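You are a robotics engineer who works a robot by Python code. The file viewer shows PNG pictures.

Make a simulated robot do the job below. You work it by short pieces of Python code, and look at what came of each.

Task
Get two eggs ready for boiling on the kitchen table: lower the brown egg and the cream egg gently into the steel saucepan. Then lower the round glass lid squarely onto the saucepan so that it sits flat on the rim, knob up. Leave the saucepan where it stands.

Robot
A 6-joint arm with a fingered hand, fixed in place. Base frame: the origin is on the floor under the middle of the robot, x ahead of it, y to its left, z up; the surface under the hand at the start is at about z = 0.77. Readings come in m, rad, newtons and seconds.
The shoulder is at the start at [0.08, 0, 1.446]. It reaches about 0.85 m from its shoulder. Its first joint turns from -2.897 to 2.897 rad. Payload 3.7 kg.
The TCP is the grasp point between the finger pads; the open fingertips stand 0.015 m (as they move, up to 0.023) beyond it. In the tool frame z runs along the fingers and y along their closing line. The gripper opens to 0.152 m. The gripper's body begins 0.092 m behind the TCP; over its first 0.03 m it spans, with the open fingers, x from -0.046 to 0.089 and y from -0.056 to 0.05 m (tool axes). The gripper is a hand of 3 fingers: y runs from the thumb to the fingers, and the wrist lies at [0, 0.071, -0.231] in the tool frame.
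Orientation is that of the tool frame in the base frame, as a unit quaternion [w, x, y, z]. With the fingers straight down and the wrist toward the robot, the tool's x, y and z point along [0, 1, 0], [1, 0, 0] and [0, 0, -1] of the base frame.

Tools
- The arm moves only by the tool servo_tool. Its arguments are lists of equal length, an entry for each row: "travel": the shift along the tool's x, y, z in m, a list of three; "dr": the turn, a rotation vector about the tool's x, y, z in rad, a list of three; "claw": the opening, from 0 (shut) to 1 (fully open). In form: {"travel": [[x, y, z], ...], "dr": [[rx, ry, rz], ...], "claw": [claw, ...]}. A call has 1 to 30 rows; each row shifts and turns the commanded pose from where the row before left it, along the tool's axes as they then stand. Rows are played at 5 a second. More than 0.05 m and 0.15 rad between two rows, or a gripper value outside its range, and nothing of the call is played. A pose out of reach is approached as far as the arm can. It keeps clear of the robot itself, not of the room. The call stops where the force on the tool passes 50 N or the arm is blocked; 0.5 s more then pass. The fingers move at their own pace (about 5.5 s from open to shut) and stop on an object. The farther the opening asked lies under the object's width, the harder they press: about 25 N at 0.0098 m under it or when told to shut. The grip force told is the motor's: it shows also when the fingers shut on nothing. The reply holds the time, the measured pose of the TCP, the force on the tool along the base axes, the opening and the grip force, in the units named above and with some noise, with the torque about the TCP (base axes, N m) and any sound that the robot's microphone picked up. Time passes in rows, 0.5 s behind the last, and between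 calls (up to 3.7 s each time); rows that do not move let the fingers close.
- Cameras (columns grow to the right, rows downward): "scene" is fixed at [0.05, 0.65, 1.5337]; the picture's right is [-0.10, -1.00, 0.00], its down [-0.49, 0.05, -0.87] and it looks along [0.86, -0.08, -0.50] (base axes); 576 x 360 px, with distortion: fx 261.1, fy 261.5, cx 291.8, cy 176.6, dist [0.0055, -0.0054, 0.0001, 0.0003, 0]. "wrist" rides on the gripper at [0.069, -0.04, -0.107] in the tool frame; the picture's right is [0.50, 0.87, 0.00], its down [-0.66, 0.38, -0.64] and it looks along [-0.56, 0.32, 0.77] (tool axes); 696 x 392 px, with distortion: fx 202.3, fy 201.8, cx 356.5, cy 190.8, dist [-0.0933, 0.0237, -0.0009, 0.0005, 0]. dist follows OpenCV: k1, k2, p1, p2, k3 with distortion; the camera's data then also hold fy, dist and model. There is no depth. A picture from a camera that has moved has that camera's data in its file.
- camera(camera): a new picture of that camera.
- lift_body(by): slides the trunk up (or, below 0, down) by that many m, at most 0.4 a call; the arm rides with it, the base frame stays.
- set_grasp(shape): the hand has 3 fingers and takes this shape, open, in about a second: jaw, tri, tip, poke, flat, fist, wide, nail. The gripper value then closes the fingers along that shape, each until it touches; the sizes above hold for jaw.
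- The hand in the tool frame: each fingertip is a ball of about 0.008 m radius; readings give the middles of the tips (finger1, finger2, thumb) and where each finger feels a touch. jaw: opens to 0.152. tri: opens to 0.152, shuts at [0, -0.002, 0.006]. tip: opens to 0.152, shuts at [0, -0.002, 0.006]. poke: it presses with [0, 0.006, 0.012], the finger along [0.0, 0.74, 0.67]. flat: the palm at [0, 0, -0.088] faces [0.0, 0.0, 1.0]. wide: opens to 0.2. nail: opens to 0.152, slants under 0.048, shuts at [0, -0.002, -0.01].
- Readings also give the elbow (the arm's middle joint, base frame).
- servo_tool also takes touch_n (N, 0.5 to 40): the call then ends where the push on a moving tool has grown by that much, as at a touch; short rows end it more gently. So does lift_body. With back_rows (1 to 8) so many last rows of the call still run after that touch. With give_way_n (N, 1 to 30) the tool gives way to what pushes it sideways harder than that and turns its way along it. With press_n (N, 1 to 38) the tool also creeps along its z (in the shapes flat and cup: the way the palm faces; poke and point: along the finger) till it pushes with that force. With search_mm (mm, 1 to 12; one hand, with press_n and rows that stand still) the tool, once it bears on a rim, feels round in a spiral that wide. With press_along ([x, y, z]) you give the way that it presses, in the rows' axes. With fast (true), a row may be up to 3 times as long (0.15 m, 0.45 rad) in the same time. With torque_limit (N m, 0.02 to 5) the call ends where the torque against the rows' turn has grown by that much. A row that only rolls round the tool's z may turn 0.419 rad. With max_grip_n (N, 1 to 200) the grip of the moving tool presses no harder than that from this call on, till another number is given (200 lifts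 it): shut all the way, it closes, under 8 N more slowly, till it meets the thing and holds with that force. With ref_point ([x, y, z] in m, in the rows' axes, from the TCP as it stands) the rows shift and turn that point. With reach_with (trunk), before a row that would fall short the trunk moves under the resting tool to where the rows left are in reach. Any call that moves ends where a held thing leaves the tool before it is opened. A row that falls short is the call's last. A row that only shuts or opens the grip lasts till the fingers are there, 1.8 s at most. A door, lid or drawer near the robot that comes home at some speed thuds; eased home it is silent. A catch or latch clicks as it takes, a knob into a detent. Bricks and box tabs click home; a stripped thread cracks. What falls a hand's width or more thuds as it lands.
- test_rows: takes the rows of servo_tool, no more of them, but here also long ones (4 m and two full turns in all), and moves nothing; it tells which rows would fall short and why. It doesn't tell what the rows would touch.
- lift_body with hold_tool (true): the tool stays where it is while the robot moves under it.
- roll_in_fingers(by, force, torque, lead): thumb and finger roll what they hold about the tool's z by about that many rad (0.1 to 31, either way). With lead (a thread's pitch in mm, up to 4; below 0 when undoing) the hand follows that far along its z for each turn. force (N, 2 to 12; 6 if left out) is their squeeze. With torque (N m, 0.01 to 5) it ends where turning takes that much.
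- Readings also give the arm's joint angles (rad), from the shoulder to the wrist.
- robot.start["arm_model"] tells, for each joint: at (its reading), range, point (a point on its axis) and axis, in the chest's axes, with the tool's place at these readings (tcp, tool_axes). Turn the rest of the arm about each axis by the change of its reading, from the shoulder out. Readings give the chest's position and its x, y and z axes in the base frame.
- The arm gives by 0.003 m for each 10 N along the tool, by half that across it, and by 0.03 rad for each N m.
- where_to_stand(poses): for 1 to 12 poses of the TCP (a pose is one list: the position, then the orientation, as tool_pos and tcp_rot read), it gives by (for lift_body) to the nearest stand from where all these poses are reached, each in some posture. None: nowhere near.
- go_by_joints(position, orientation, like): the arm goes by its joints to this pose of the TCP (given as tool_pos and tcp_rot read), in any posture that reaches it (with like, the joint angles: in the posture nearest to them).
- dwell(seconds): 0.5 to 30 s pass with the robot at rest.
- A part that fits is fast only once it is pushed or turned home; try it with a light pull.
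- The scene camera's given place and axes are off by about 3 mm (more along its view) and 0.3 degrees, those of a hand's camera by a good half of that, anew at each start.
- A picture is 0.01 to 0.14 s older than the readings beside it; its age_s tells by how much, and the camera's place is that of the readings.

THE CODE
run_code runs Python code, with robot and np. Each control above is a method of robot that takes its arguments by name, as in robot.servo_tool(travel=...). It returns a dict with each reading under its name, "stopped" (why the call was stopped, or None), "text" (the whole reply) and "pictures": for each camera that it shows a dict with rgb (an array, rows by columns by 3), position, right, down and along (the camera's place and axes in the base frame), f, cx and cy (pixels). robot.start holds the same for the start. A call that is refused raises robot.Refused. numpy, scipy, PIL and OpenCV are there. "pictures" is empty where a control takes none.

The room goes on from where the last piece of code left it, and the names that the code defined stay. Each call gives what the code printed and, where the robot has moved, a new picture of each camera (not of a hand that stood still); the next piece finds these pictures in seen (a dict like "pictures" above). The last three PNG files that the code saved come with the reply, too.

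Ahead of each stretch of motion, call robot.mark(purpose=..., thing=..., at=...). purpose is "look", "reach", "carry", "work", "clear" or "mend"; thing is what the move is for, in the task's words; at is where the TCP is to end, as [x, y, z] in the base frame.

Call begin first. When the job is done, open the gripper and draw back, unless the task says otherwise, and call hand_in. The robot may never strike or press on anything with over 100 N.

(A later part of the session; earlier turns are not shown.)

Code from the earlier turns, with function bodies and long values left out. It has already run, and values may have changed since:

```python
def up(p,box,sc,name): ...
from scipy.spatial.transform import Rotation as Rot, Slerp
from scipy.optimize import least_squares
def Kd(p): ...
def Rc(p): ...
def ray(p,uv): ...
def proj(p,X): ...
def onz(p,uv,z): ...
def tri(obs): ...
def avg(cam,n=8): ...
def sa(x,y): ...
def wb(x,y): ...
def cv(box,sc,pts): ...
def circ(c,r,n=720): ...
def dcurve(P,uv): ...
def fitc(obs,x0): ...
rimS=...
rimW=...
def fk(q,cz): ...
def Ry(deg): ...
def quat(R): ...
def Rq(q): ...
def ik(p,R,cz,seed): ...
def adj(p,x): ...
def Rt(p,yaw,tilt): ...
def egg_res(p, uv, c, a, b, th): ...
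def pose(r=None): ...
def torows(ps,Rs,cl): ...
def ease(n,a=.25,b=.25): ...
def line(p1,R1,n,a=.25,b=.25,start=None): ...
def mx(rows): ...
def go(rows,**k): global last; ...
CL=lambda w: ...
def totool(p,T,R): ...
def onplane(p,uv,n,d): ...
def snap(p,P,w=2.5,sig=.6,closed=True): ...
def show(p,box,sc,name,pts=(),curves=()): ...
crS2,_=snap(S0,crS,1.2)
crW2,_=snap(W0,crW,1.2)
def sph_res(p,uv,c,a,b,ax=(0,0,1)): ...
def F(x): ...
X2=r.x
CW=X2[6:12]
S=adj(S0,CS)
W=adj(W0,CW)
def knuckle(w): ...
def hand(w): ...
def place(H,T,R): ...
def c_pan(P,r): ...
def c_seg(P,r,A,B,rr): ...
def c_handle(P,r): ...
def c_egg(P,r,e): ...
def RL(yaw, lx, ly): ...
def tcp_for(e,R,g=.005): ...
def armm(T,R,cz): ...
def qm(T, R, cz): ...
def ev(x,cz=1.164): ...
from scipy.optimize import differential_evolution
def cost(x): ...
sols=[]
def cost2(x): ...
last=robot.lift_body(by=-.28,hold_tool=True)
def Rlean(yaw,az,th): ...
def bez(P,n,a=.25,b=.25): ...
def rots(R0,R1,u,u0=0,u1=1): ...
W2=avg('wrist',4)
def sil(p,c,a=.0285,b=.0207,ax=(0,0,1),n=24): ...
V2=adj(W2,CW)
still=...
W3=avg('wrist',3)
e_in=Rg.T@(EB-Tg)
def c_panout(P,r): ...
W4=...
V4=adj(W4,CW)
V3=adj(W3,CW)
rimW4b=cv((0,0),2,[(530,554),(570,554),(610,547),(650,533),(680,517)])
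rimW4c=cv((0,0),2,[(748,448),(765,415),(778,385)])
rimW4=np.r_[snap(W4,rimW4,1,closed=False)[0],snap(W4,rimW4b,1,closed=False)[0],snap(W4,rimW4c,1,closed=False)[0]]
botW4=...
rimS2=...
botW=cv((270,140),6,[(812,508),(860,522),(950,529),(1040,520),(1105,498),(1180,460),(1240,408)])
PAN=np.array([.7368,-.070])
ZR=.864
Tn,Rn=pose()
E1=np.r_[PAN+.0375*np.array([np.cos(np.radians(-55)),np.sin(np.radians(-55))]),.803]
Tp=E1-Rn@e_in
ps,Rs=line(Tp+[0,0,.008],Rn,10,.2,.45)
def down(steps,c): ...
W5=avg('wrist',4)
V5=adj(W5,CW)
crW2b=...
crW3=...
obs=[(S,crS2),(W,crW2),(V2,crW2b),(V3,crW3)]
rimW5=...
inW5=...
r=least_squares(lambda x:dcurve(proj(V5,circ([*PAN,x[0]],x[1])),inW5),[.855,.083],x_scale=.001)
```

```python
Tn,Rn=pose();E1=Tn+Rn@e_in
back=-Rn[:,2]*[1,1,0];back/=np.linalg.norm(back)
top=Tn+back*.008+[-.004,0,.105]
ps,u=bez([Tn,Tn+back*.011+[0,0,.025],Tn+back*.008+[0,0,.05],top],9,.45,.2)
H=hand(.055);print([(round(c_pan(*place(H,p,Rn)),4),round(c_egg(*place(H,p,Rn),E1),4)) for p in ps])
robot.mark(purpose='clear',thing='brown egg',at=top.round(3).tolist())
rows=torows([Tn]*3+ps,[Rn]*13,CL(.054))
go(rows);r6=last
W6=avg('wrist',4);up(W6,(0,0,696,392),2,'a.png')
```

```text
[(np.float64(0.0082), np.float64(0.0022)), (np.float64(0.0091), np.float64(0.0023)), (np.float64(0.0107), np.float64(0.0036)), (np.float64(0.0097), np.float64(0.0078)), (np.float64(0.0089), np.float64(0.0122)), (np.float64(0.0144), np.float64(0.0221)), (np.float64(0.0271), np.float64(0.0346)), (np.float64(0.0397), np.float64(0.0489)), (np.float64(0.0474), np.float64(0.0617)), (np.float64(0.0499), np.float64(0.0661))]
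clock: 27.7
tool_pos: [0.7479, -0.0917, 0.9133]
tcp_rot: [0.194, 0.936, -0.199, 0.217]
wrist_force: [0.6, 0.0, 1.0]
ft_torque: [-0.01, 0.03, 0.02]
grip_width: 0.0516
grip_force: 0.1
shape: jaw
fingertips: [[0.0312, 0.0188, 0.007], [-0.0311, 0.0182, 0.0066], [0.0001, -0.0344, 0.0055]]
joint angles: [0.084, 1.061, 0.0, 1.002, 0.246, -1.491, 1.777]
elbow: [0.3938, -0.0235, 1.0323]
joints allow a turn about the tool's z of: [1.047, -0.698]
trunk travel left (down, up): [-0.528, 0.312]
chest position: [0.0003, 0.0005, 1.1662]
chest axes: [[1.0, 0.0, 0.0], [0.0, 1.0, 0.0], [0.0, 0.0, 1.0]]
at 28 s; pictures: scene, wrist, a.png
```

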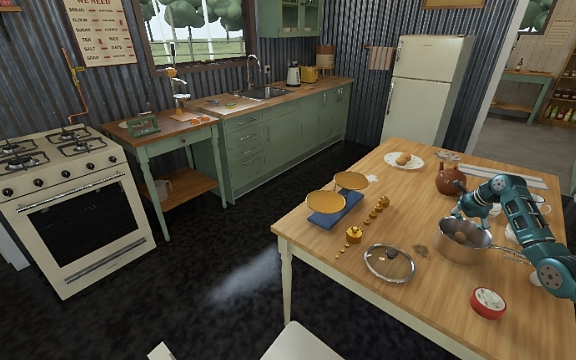

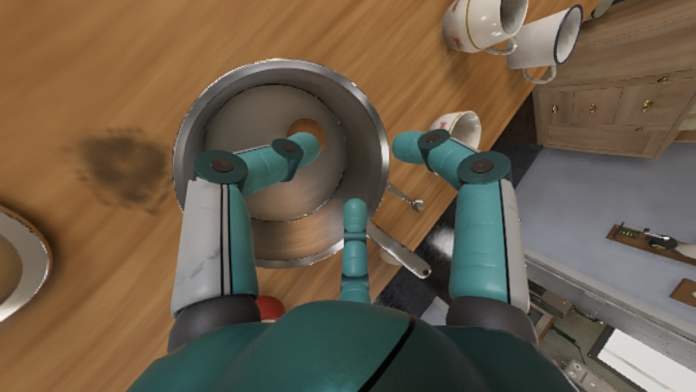

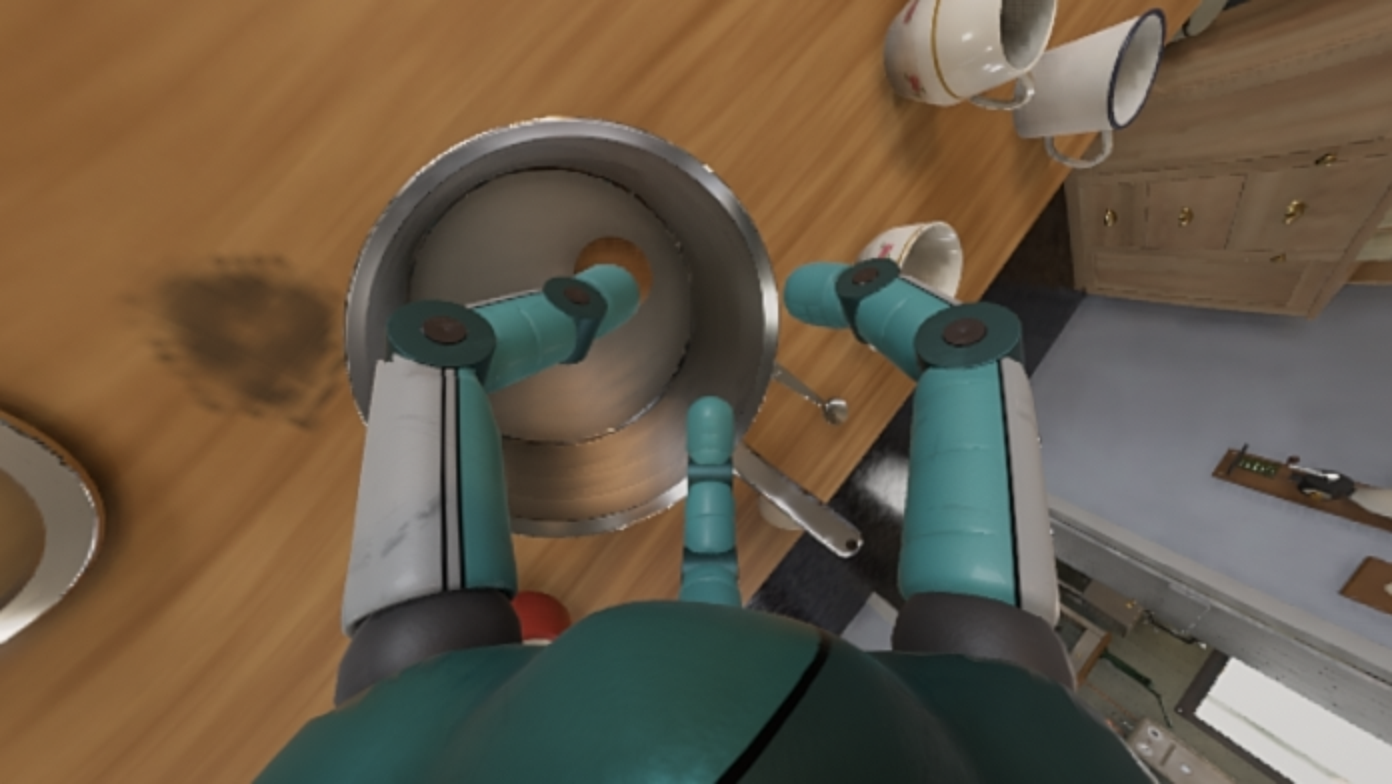

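```python
V6=adj(W6,CW);S6=avg('scene',6)
show(W6,(260,90,350,170),10,'a.png',[],[sil(V6,E1,n=60)]);show(S6,(425,200,505,270),12,'b.png',[],[sil(S,E1,n=60)])
EC=np.array([.5592,-.2327,.7978]);HT=np.array([.551,-.252,.864]);hd=np.r_[(PAN-HT[:2])/np.linalg.norm(PAN-HT[:2]),0];hn=np.array([-hd[1],hd[0],0])
def c_handle(P,r): return min(c_seg(P,r,HT+hd*.007+hn*s_,HT+hd*.17+hn*s_,.008) for s_ in(-.005,.005))
Hop=hand(.052);Hpk=hand(.066)
def ev2(x,cz=1.166):
    y2,a2,b2,u2,v2,yp=x
    Rb=RL(y2,a2,b2);Rp=Rot.from_euler('z',yp,degrees=True).as_matrix()@Rb;e2=np.r_[PAN+[u2/1e3,v2/1e3],.804]
    Tb=tcp_for(e2,Rb);Pb=place(Hop,Tb,Rb);Tc=tcp_for(EC,Rp);Pp=place(Hpk,Tc,Rp)
    c=[min(c_pan(Pb[0]+[0,0,z],Pb[1]) for z in(0,.02)),c_egg(*Pb,E1),np.linalg.norm(E1-e2)-.042,c_handle(*Pp)-.006]
    pen=0;ms=[]
    for T,R in((Tb,Rb),(Tb+[0,0,.11],Rb),(Tc,Rp),(Tc-hd*.06+[0,0,.02],Rp)):
        m=qm(T,R,cz);ms.append(m);pen+=max(0,.008-m[0])+.1*max(0,m[1]-1.95)+.1*max(0,m[2]-2.92)
    return np.array(c),pen,np.array(ms)
for sd_ in(0,1):
    r=differential_evolution(lambda x:(lambda c,p,m:-c.min()+p+2e-5*np.hypot(x[1],x[2])-.03*np.minimum(c,.02).sum())(*ev2(x)),[(-190,-150),(-10,25),(0,35),(-20,30),(0,40),(-45,-10)],seed=sd_,maxiter=200,popsize=10,polish=False,tol=1e-4,recombination=.9)
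    c,p,m=ev2(r.x);print(r.x.round(1),c,p);print(m)
x2=r.x
```

```text
[-173.2    6.8   20.5    0.9   15.6  -16.2] [0.008  0.008  0.008  0.0123] 0.0
[[0.008  0.9512 2.705 ]
 [0.0265 1.2308 2.92  ]
 [0.1162 1.4151 2.8863]
 [0.1254 1.5359 2.8415]]
[-173.2    6.8   20.5    0.9   15.6  -16. ] [0.008  0.008  0.008  0.0123] 2.213300396292084e-08
[[0.008  0.9512 2.705 ]
 [0.0265 1.2308 2.92  ]
 [0.1158 1.4163 2.8826]
 [0.1249 1.5372 2.8381]]
at 28 s; pictures: a.png, b.png
```

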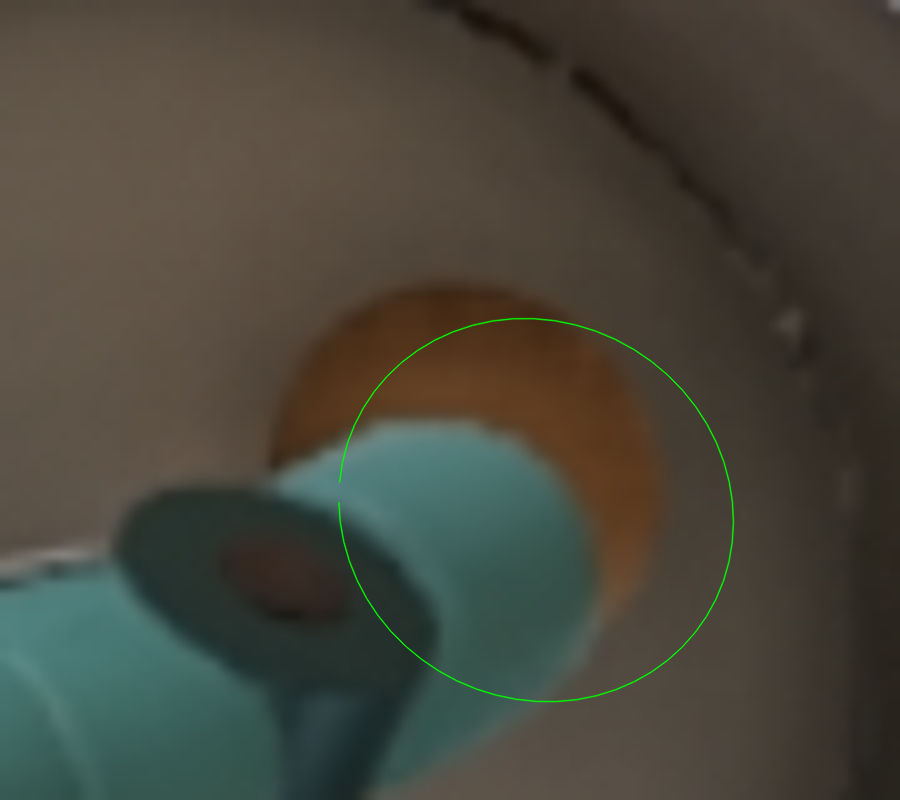

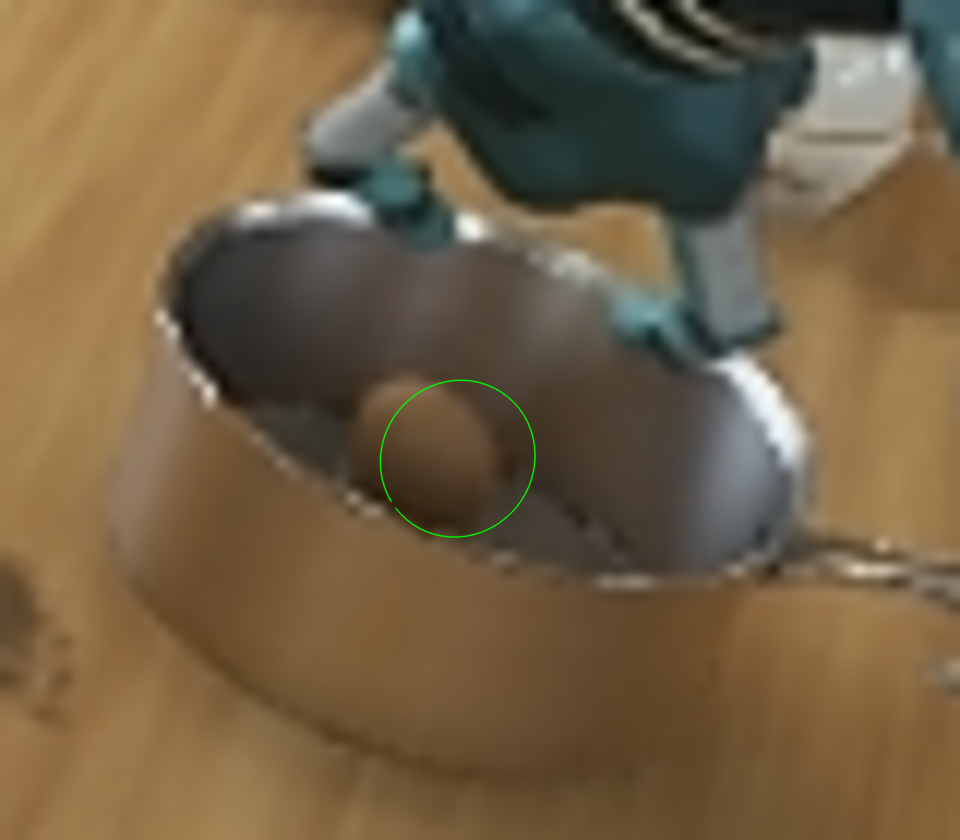

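```python
W6b=avg('wrist',4);S6b=avg('scene',6)
print(np.abs(W6b['rgb'][110:160,280:335].astype(float)-W6['rgb'][110:160,280:335]).mean())
eW,_=snap(W6b,cv((260,90),10,[(272,450),(295,380),(345,318),(400,288),(460,281),(530,297),(595,345),(645,415),(663,490),(652,565),(620,615)]),1,closed=False)
eS,_=snap(S6b,cv((425,200),12,[(352,435),(368,392),(405,373),(450,387),(485,425),(498,475),(485,515),(450,528),(405,513),(365,475)]),.6)
obs=[(V6,eW),(S,eS)]
r=least_squares(lambda x:np.concatenate([sph_res(p,uv,x[:3],.0284,.0207,(x[3],x[4],1)) for p,uv in obs])*1000,np.r_[E1,0.1,0.1]);print(E1,r.x,r.fun.std())
show(W6b,(260,90,350,170),10,'a.png',[eW],[sil(V6,r.x[:3],ax=(*r.x[3:],1),n=60)]);show(S6b,(425,200,505,270),12,'b.png',[eS],[sil(S,r.x[:3],ax=(*r.x[3:],1),n=60)])
```

```text
0.7241212121212122
[ 0.7585 -0.0998  0.8041] [ 0.7622 -0.0929  0.802   0.1008  0.5226] 0.7177276537274401
at 28 s; pictures: a.png, b.png
```

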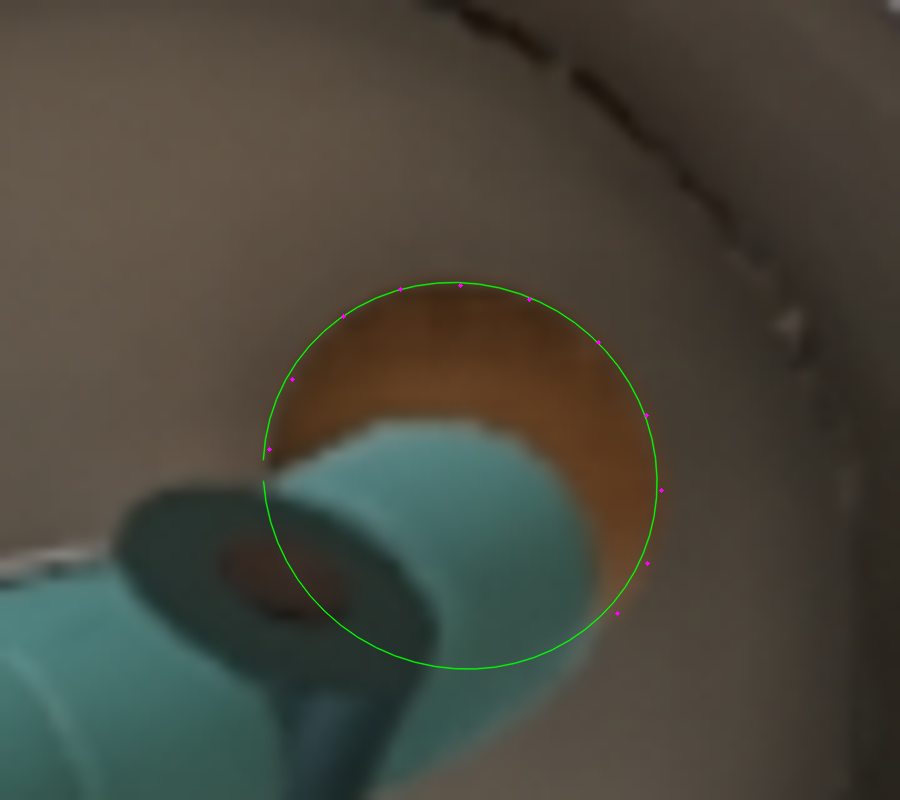

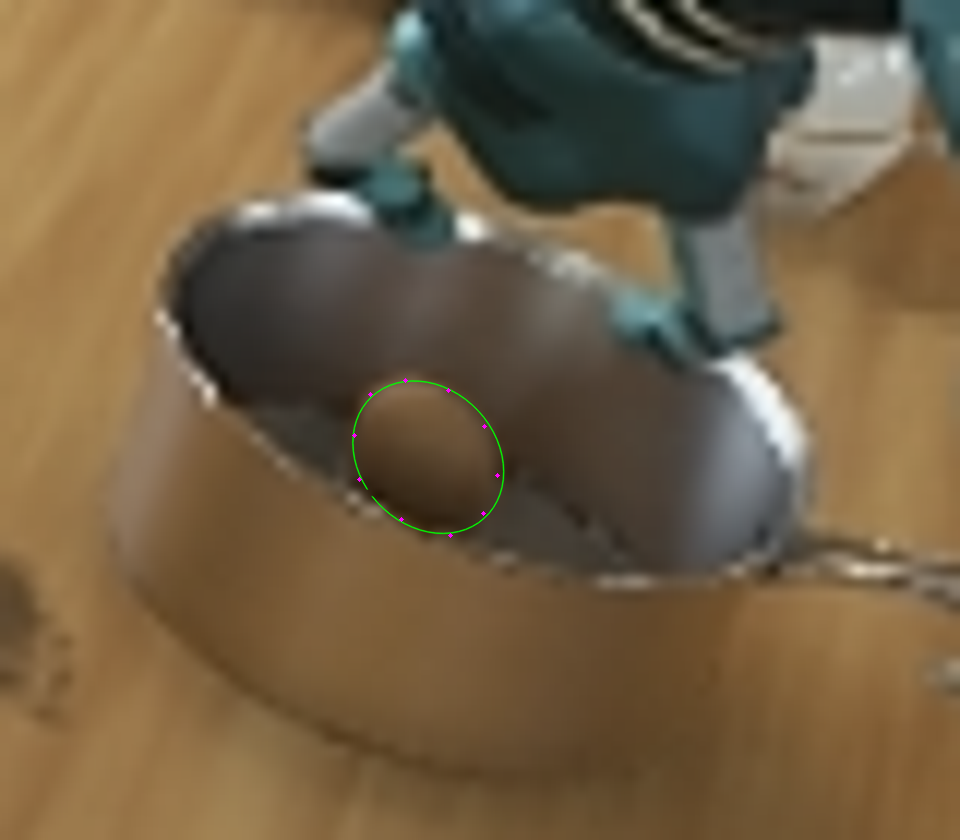

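```python
E1=r.x[:3].copy();AX1=np.r_[r.x[3:],1];AX1/=np.linalg.norm(AX1)
def c_egg1(P,r): return c_seg(P,r,E1-AX1*.007,E1+AX1*.007,.0205)
def ev2(x,cz=1.166):
    y2,a2,b2,u2,v2,yp=x
    Rb=RL(y2,a2,b2);Rp=Rot.from_euler('z',yp,degrees=True).as_matrix()@Rb;e2=np.r_[PAN+[u2/1e3,v2/1e3],.804]
    Tb=tcp_for(e2,Rb);Pb=place(Hop,Tb,Rb);Tc=tcp_for(EC,Rp);Pp=place(Hpk,Tc,Rp)
    c=[min(c_pan(Pb[0]+[0,0,z],Pb[1]) for z in(0,.02)),min(c_egg1(Pb[0]+[0,0,z],Pb[1]) for z in(0,.01)),c_egg1(e2[None],np.array([.021])),c_handle(*Pp)-.006,(Pp[0][:,2]-Pp[1]).min()-.770+.004]
    pen=0;ms=[]
    for T,R in((Tb,Rb),(Tb+[0,0,.10],Rb),(Tc,Rp),(Tc-hd*.06+[0,0,.02],Rp)):
        m=qm(T,R,cz);ms.append(m);pen+=max(0,.006-m[0])+.1*max(0,m[1]-1.95)+.1*max(0,m[2]-2.94)
    return np.array(c),pen,np.array(ms)
f2=lambda x:(lambda c,p,m:-c.min()+p+2e-5*np.hypot(x[1],x[2])-.03*np.minimum(c,.02).sum())(*ev2(x))
for bnd in([(-190,-150),(-10,25),(0,35),(-20,30),(0,40),(-45,-5)],[(-190,-90),(-10,35),(-35,0),(-30,30),(-40,0),(-100,0)],[(-150,-60),(-10,35),(0,35),(-20,30),(0,45),(-130,-30)]):
    r=differential_evolution(f2,bnd,seed=0,maxiter=200,popsize=10,polish=False,tol=1e-4,recombination=.9)
    c,p,m=ev2(r.x);print(r.x.round(1),c,p);print(m);sols.append(r.x)
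x2=sols[-3]
```

```text
[-174.6    5.9   22.    -0.    20.2  -17.7] [0.0063 0.0131 0.0063 0.0127 0.0072] 0.0
[[0.006  0.9421 2.7287]
 [0.0236 1.2107 2.9399]
 [0.1149 1.4112 2.9397]
 [0.1239 1.5311 2.8929]]
[-165.1   -0.9   -0.   -10.9   -0.   -28.4] [0.0005 0.0005 0.0005 0.0085 0.0222] 0.0
[[0.006  1.0348 2.6607]
 [0.0187 1.314  2.7487]
 [0.1214 1.5118 2.9399]
 [0.1408 1.6255 2.8605]]
[-106.    32.6   11.2   30.    21.3  -30. ] [-0.0002 -0.0002 -0.0002  0.0059 -0.0002] 0.0
[[0.006  1.2513 1.1534]
 [0.0299 1.4247 1.4843]
 [0.1624 1.4638 1.719 ]
 [0.1719 1.6066 1.7106]]
at 28 s; pictures: none, as the robot has not moved
```

```python
RB=RL(*x2[:3]);RP=Rot.from_euler('z',x2[5]+.7,degrees=True).as_matrix()@RB;TC=tcp_for(EC,RP,.0055)
Tn,Rn=pose()
pre=TC-hd*.028+[0,0,.036]
ps,u=bez([Tn,Tn+[-.08,-.08,.03],pre-hd*.035+[0,0,.125],pre-hd*.03+[0,0,.05],pre],20,.2,.3);Rs=rots(Rn,RP,u,0,.92)
ws=np.linspace(.054,.072,12).tolist()+[.072]*8
print([round(c_handle(*place(hand(w),p,R)),3) for p,R,w in zip(ps[1:],Rs[1:],ws)])
print([round(c_panout(*place(hand(w),p,R)),3) for p,R,w in zip(ps[1:],Rs[1:],ws)])
print([round(c_egg(*place(hand(w),p,R),EC),3) for p,R,w in zip(ps[1:],Rs[1:],ws)])
print(np.array([qm(p,R,1.166) for p,R in zip(ps,Rs)]).T.round(2))
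print([(round(c_handle(*place(hand(.066),pre+(TC-pre)*a,RP)),3),round(c_egg(*place(hand(.066),pre+(TC-pre)*a,RP),EC),3)) for a in np.linspace(0,1,6)])
rows=torows(ps,Rs,[CL(w) for w in ws]);t_=robot.test_rows(**rows)['text'];print(mx(rows),t_)
ok=min(c_handle(*place(hand(w),p,R)) for p,R,w in zip(ps[1:],Rs[1:],ws))>.012 and mx(rows)[1]<.15 and t_.startswith('every')
if ok:
    robot.mark(purpose='reach',thing='cream egg',at=TC.round(3).tolist())
    go(rows);r7=last;W7=avg('wrist',4);S7=avg('scene',6);V7=adj(W7,CW)
    show(W7,(0,0,696,392),2,'a.png',[],[sil(V7,EC,n=60)]);show(S7,(425,200,505,270),12,'b.png',[],[sil(S,E1,ax=AX1,n=60)])
```

```text
[np.float64(0.047), np.float64(0.041), np.float64(0.034), np.float64(0.029), np.float64(0.032), np.float64(0.036), np.float64(0.04), np.float64(0.044), np.float64(0.048), np.float64(0.052), np.float64(0.047), np.float64(0.042), np.float64(0.044), np.float64(0.032), np.float64(0.016), np.float64(0.008), np.float64(0.009), np.float64(0.013), np.float64(0.015), np.float64(0.016)]
[np.float64(0.046), np.float64(0.041), np.float64(0.036), np.float64(0.036), np.float64(0.042), np.float64(0.053), np.float64(0.056), np.float64(0.063), np.float64(0.075), np.float64(0.091), np.float64(0.109), np.float64(0.127), np.float64(0.145), np.float64(0.159), np.float64(0.165), np.float64(0.164), np.float64(0.16), np.float64(0.156), np.float64(0.153), np.float64(0.152)]
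[np.float64(0.193), np.float64(0.187), np.float64(0.177), np.float64(0.162), np.float64(0.148), np.float64(0.134), np.float64(0.123), np.float64(0.115), np.float64(0.108), np.float64(0.103), np.float64(0.095), np.float64(0.09), np.float64(0.086), np.float64(0.079), np.float64(0.061), np.float64(0.046), np.float64(0.034), np.float64(0.027), np.float64(0.023), np.float64(0.022)]
[[0.04 0.05 0.05 0.06 0.07 0.08 0.09 0.1  0.1  0.11 0.12 0.12 0.13 0.13 0.14 0.14 0.13 0.13 0.13 0.13 0.13]
 [1.5  1.51 1.53 1.57 1.61 1.65 1.69 1.71 1.73 1.74 1.74 1.75 1.74 1.73 1.7  1.66 1.61 1.58 1.56 1.54 1.54]
 [1.78 1.78 1.8  1.84 1.91 2.01 2.11 2.23 2.35 2.47 2.59 2.69 2.79 2.87 2.93 2.96 2.98 2.97 2.96 2.96 2.95]]
[(np.float64(0.014), np.float64(0.02)), (np.float64(0.017), np.float64(0.015)), (np.float64(0.02), np.float64(0.011)), (np.float64(0.023), np.float64(0.009)), (np.float64(0.023), np.float64(0.009)), (np.float64(0.019), np.float64(0.01))]
(np.float64(0.0234), np.float64(0.148), 20) every row is in reach
fingertips at the last pose, as now bent (base frame): [[0.518, -0.275, 0.818], [0.528, -0.218, 0.84], [0.574, -0.259, 0.837]]
at 28 s; pictures: scene, wrist
```

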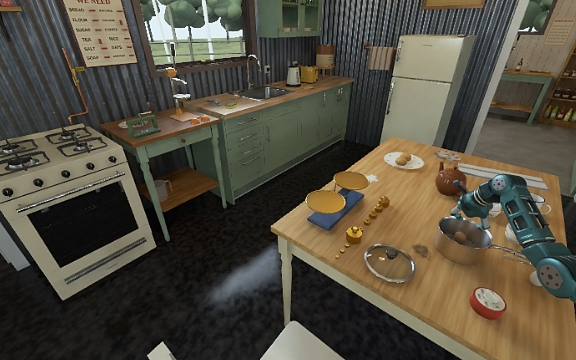

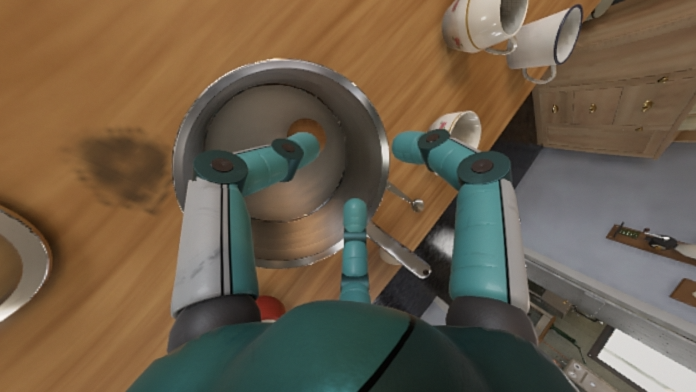

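```python
RP=Rot.from_euler('z',x2[5]+1.5,degrees=True).as_matrix()@RB;TC=tcp_for(EC,RP,.0055)
pre=TC-hd*.028-hn*.006+[0,0,.036]
ps,u=bez([Tn,Tn+[-.08,-.08,.035],pre-hd*.04-hn*.005+[0,0,.125],pre-hd*.03-hn*.006+[0,0,.05],pre],21,.2,.3);Rs=rots(Rn,RP,u,0,.94)
ws=np.linspace(.054,.078,12).tolist()+[.078]*9
ch=np.array([c_handle(*place(hand(w),p,R)) for p,R,w in zip(ps[1:],Rs[1:],ws)]);print(ch.round(3))
print(np.array([qm(p,R,1.166) for p,R in zip(ps,Rs)]).T.round(2)[2])
rows=torows(ps,Rs,[CL(w) for w in ws]);t_=robot.test_rows(**rows)['text'];print(mx(rows),t_)
if ch.min()>.014 and mx(rows)[1]<.15 and t_.startswith('every'):
    robot.mark(purpose='reach',thing='cream egg',at=TC.round(3).tolist())
    go(rows);r7=last;W7=avg('wrist',4);S7=avg('scene',6);V7=adj(W7,CW)
    show(W7,(0,0,696,392),2,'a.png',[],[sil(V7,EC,n=60),proj(V7,[HT+hd*.06+hn*.012,HT+hn*.012,HT-hn*.012,HT+hd*.06-hn*.012])]);show(S7,(425,200,505,270),12,'b.png',[],[sil(S,E1,ax=AX1,n=60)])
```

```text
[0.047 0.042 0.035 0.03  0.032 0.036 0.04  0.043 0.047 0.05  0.053 0.05  0.048 0.046 0.034 0.022 0.018 0.019 0.021 0.022 0.023]
[1.78 1.78 1.8  1.83 1.89 1.97 2.07 2.17 2.28 2.39 2.5  2.6  2.69 2.78 2.84 2.89 2.92 2.94 2.94 2.94 2.93 2.93]
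(np.float64(0.0224), np.float64(0.138), 21) every row is in reach
fingertips at the last pose, as now bent (base frame): [[0.523, -0.28, 0.818], [0.532, -0.223, 0.84], [0.578, -0.263, 0.837]]
clock: 32.2
tool_pos: [0.5437, -0.2569, 0.8383]
tcp_rot: [0.186, -0.624, 0.756, 0.064]
wrist_force: [-0.1, 0.1, 0.9]
ft_torque: [0.02, -0.01, 0.0]
grip_width: 0.0769
grip_force: 0.1
shape: jaw
fingertips: [[0.0411, 0.0236, 0.0066], [-0.0396, 0.022, 0.0071], [0.0002, -0.0473, 0.006]]
joint angles: [0.74, 0.66, 0.0, 1.52, 0.656, -1.518, 2.929]
elbow: [0.2545, -0.162, 0.9185]
joints allow a turn about the tool's z of: [0.0, -1.396]
trunk travel left (down, up): [-0.528, 0.312]
chest position: [0.0003, 0.0004, 1.1662]
chest axes: [[1.0, 0.0, 0.0], [0.0, 1.0, 0.0001], [0.0, -0.0001, 1.0]]
at 32 s; pictures: scene, wrist, a.png, b.png
```

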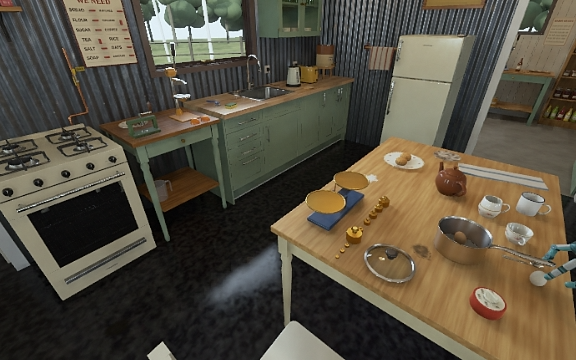

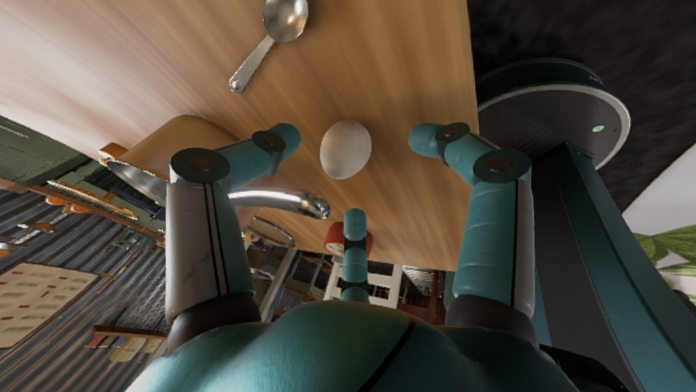

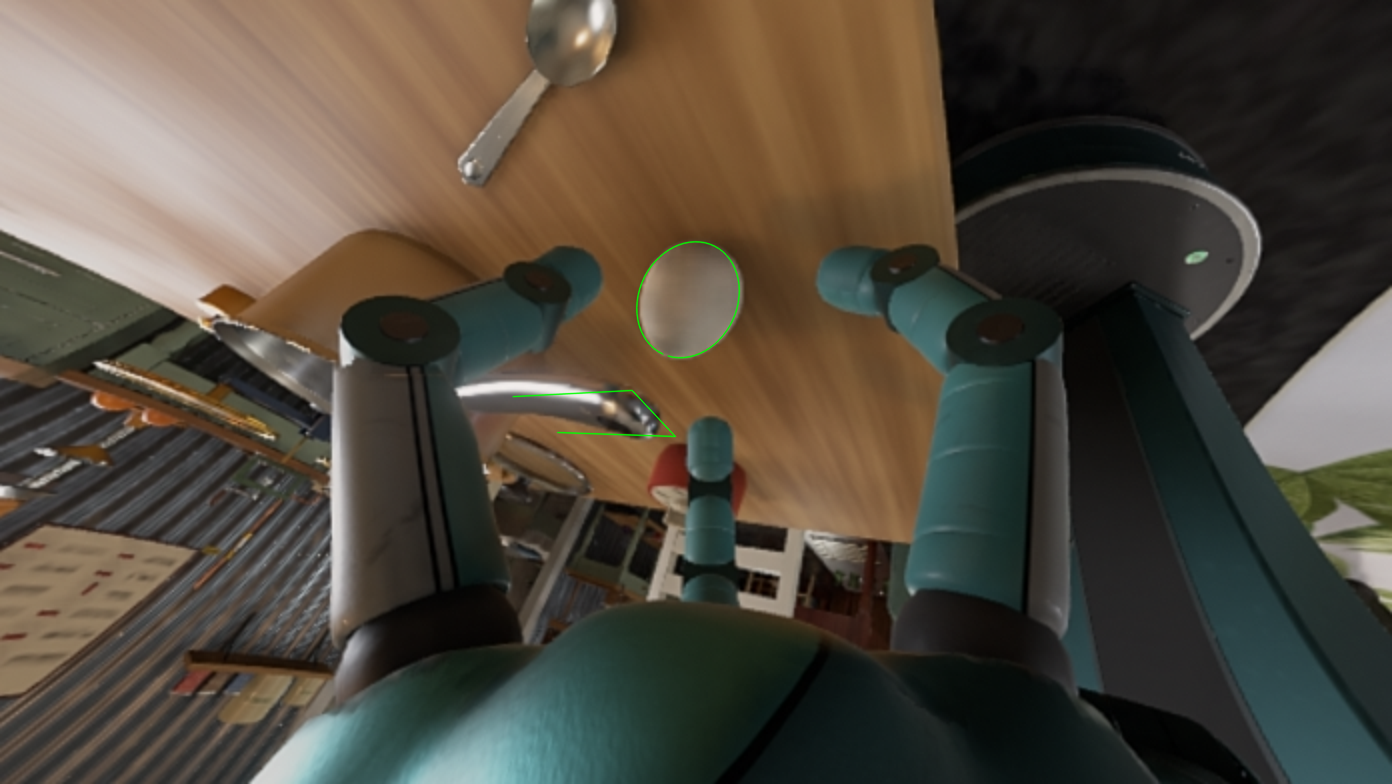

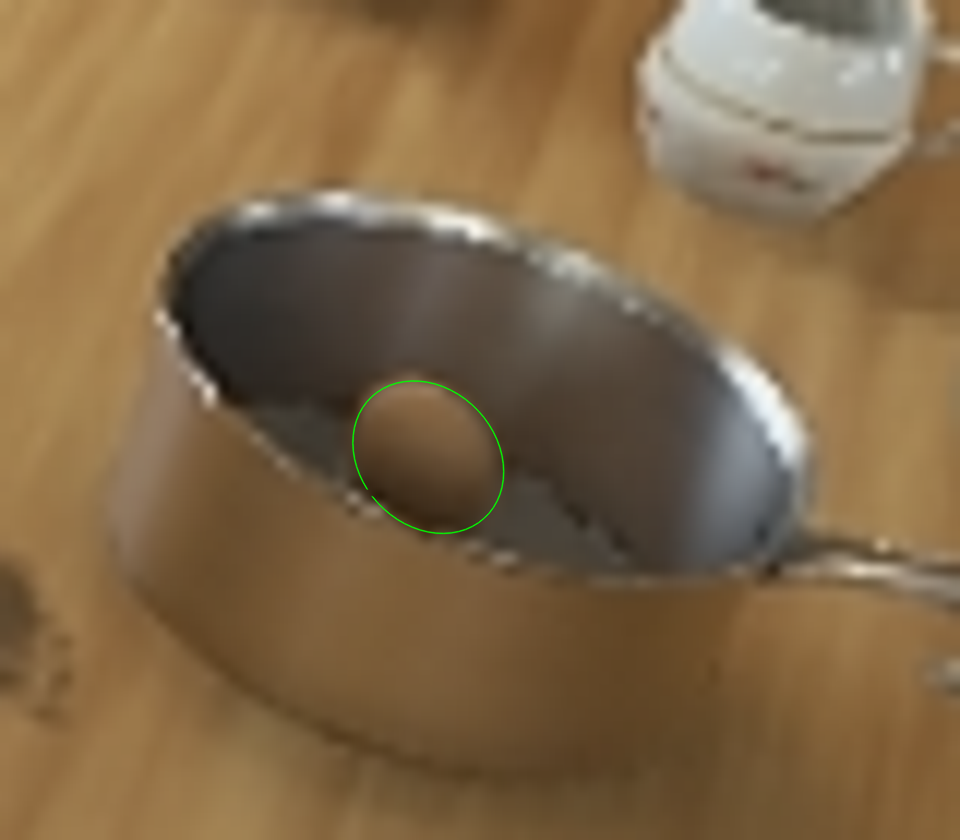

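```python
crW7,_=snap(W7,sil(V7,EC)+[1,0],2)
obs=[(S,crS2),(W,crW2),(V2,crW2b),(V3,crW3),(V7,crW7),(V7,crW7)]
r=least_squares(lambda x:np.concatenate([sph_res(p,uv,x[:3],x[3],x[4],(x[5],x[6],1)) for p,uv in obs])*1000,np.r_[X2[31:36],0,0]);print('cream',r.x,r.fun.std())
EC=r.x[:3].copy();assert np.linalg.norm(EC-[.5592,-.2327,.7978])<.004
TC=tcp_for(EC,RP,.0052)
ps,Rs=line(TC,RP,10,.1,.25)
go(torows(ps,Rs,[CL(w) for w in [.078]*3+[.075,.072,.069,.066,.063,.06,.06]]),touch_n=3)
print(TC)
if last['stopped'] is None and np.linalg.norm(pose()[0]-TC)<.003:
    go(still(2,0.0),max_grip_n=6)
r8=last;W8=avg('wrist',3);up(W8,(150,60,560,320),3,'a.png')
```

```text
cream [ 0.5589 -0.2329  0.7977  0.0286  0.021  -0.0046  0.015 ] 0.8178559647121602
clock: 34.5
tool_pos: [0.5574, -0.2338, 0.8015]
tcp_rot: [0.186, -0.625, 0.756, 0.063]
wrist_force: [0.3, -0.2, 0.0]
ft_torque: [-0.04, -0.02, -0.03]
grip_width: 0.0587
grip_force: 0.0
shape: jaw
fingertips: [[0.033, 0.0187, 0.0063], [-0.0328, 0.0195, 0.0058], [0.0001, -0.038, 0.0056]]
joint angles: [0.682, 0.604, 0.0, 1.482, 0.628, -1.414, 2.909]
elbow: [0.2536, -0.1412, 0.9054]
joints allow a turn about the tool's z of: [0.0, -1.571]
trunk travel left (down, up): [-0.528, 0.312]
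chest position: [0.0003, 0.0005, 1.1662]
chest axes: [[1.0, 0.0, 0.0], [0.0, 1.0, 0.0], [0.0, 0.0, 1.0]]
[ 0.5578 -0.2346  0.8025]
clock: 35.9
tool_pos: [0.5573, -0.234, 0.8013]
tcp_rot: [0.186, -0.624, 0.756, 0.063]
wrist_force: [0.1, 0.8, 1.0]
mean force: [0.2, -0.01, 0.11]
ft_torque: [-0.01, 0.01, 0.0]
grip_width: 0.0383
grip_force: 6.5
shape: jaw
fingertips: [[0.0238, 0.0139, 0.0062], [-0.023, 0.0128, 0.0061], [-0.0007, -0.0258, 0.0065]]
touch: [[0.0187, 0.0115, 0.0069], [-0.0174, 0.0107, 0.0051], [0.0003, -0.0199, 0.0051]]
joint angles: [0.684, 0.604, 0.0, 1.482, 0.628, -1.414, 2.909]
elbow: [0.2536, -0.1412, 0.9054]
joints allow a turn about the tool's z of: [0.0, -1.571]
trunk travel left (down, up): [-0.528, 0.312]
chest position: [0.0004, 0.0004, 1.1662]
chest axes: [[1.0, 0.0, -0.0001], [0.0, 1.0, 0.0001], [0.0001, -0.0001, 1.0]]
at 36 s; pictures: scene, wrist, a.png
```

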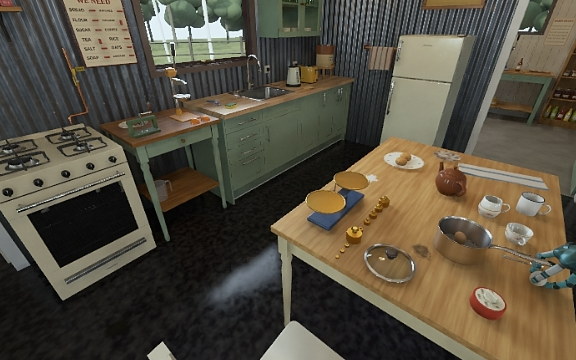

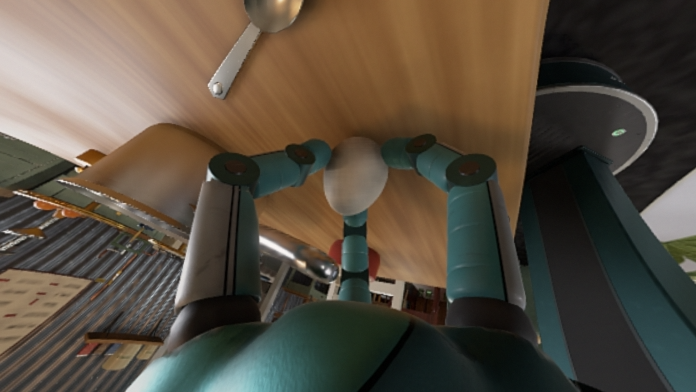

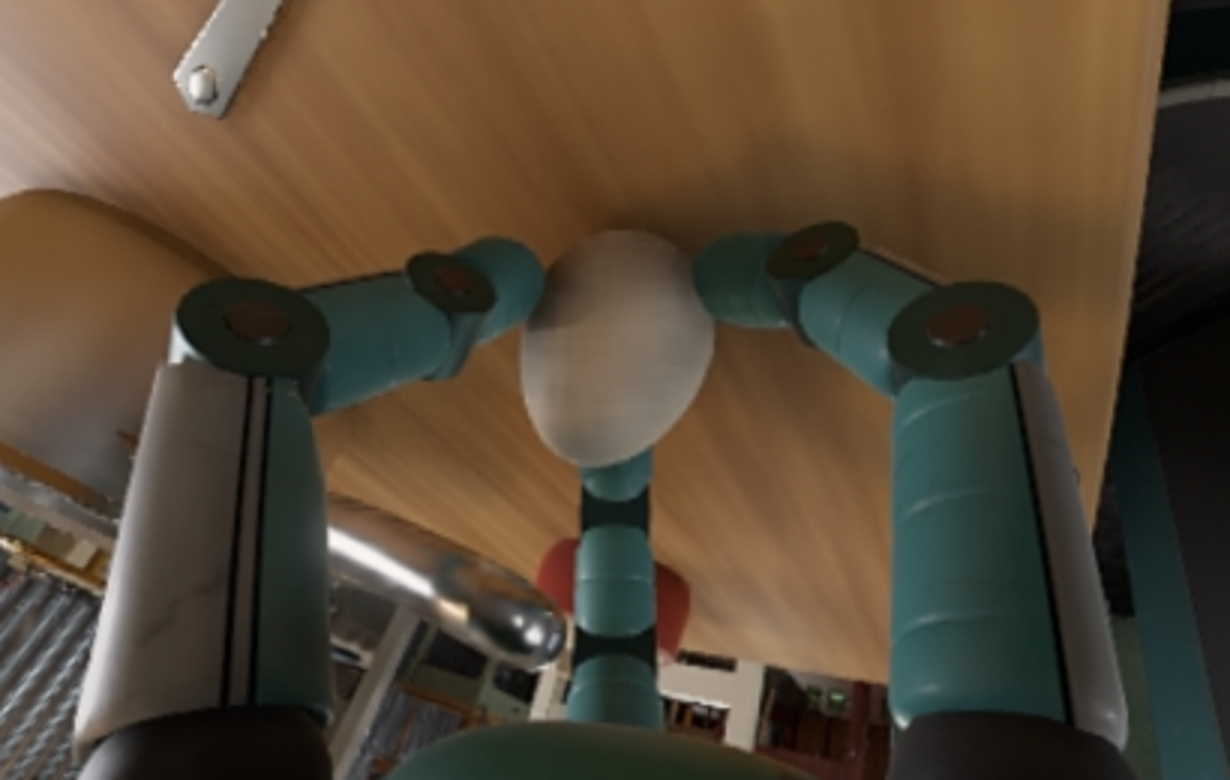

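```python
Tg,Rg=pose();e_in2=Rg.T@(EC-Tg);print(e_in2)
RB2=Rot.from_euler('z',-x2[5]-1.0,degrees=True).as_matrix()@Rg
E2=np.r_[PAN+[0,.0202],EC[2]+.0063];Tp=E2-RB2@e_in2;hov=Tp+[0,0,.095]
ps,u=bez([Tg,Tg-hd*.09-hn*.008+[0,0,.035],Tg-hd*.13-hn*.01+[0,0,.03],Tg-hd*.12+[0,0,.20],Tg-hd*.02+[0,0,.16],hov-hd*.04+[0,0,.055],hov],28,.35,.2)
Rs=rots(Rg,RB2,u,.15,.8)
def ceh(p,R):
    e=p+R@e_in2;return c_handle(np.array([e+[0,0,.008],e-[0,0,.007]]),np.array([.021,.021]))
ch=np.array([min(c_handle(*place(hand(.04),p,R)),ceh(p,R)) for p,R in zip(ps,Rs)]);print(ch.round(3))
print(np.array([[(p-Tg)@hd,p[2]] for p in ps]).T.round(3))
He=np.r_[hand(.04),[[*e_in2,.029]]];cp=min(c_panout(*place(He,p,R)) for p,R in zip(ps,Rs));print(cp)
print(np.array([qm(p,R,1.166) for p,R in zip(ps,Rs)]).T.round(2)[2])
rows=torows(ps,Rs,0.);t_=robot.test_rows(**torows(ps+[Tp-[0,0,.004]],Rs+[RB2],0.))['text'];print(mx(rows),t_)
if ch.min()>.014 and cp>.015 and t_.startswith('every'):
    robot.mark(purpose='carry',thing='cream egg',at=Tp.round(3).tolist())
    go(rows);r9=last;W9=avg('wrist',4);S9=avg('scene',6);V9=adj(W9,CW)
    show(W9,(0,0,696,392),2,'a.png',[],[sil(V9,E1,ax=AX1,n=60),proj(V9,circ([*PAN,.864],.0887))])
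```

```text
[ 0.0001 -0.0008  0.004 ]
[0.015 0.016 0.016 0.018 0.02  0.02  0.022 0.028 0.036 0.045 0.049 0.047 0.042 0.039 0.04  0.045 0.047 0.048 0.047 0.046 0.043 0.039 0.041 0.043 0.048 0.05
 0.051 0.05  0.049]
[[ 0.    -0.001 -0.005 -0.011 -0.019 -0.03  -0.043 -0.058 -0.074 -0.086 -0.091 -0.082 -0.065 -0.043 -0.019  0.006  0.031  0.056  0.082  0.107  0.132  0.157
   0.182  0.206  0.225  0.24   0.249  0.254  0.255]
 [ 0.801  0.802  0.803  0.805  0.809  0.813  0.818  0.826  0.838  0.856  0.88   0.904  0.922  0.935  0.943  0.948  0.951  0.952  0.951  0.949  0.946  0.942
   0.936  0.93   0.923  0.916  0.909  0.904  0.903]]
0.04029212103137987
[2.91 2.91 2.91 2.91 2.9  2.89 2.88 2.87 2.87 2.87 2.9  2.94 2.97 3.   3.01 3.02 3.02 3.02 3.01 3.   2.99 2.98 2.98 2.97 2.96 2.95 2.94 2.93 2.93]
(np.float64(0.0254), np.float64(0.028), 28) every row is in reach
fingertips at the last pose, as now bent (base frame): [[0.725, -0.072, 0.79], [0.72, -0.029, 0.807], [0.761, -0.047, 0.804]]
clock: 41.9
tool_pos: [0.735, -0.0519, 0.9036]
tcp_rot: [-0.176, 0.728, -0.657, -0.089]
wrist_force: [0.3, 0.0, 0.0]
ft_torque: [0.01, 0.02, -0.01]
grip_width: 0.0384
grip_force: 6.1
shape: jaw
fingertips: [[0.0238, 0.0139, 0.0062], [-0.023, 0.0128, 0.0061], [-0.0007, -0.0258, 0.0065]]
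touch: [[0.0191, 0.0111, 0.0069], [-0.0179, 0.0111, 0.0054], [0.0001, -0.0198, 0.0057]]
joint angles: [0.25, 1.119, 0.0, 0.805, 0.567, -1.206, 2.927]
elbow: [0.3928, -0.0772, 1.051]
joints allow a turn about the tool's z of: [0.0, -0.524]
trunk travel left (down, up): [-0.528, 0.312]
chest position: [0.0004, 0.0005, 1.1662]
chest axes: [[1.0, 0.0, -0.0001], [0.0, 1.0, 0.0], [0.0001, 0.0, 1.0]]
at 42 s; pictures: scene, wrist, a.png
```

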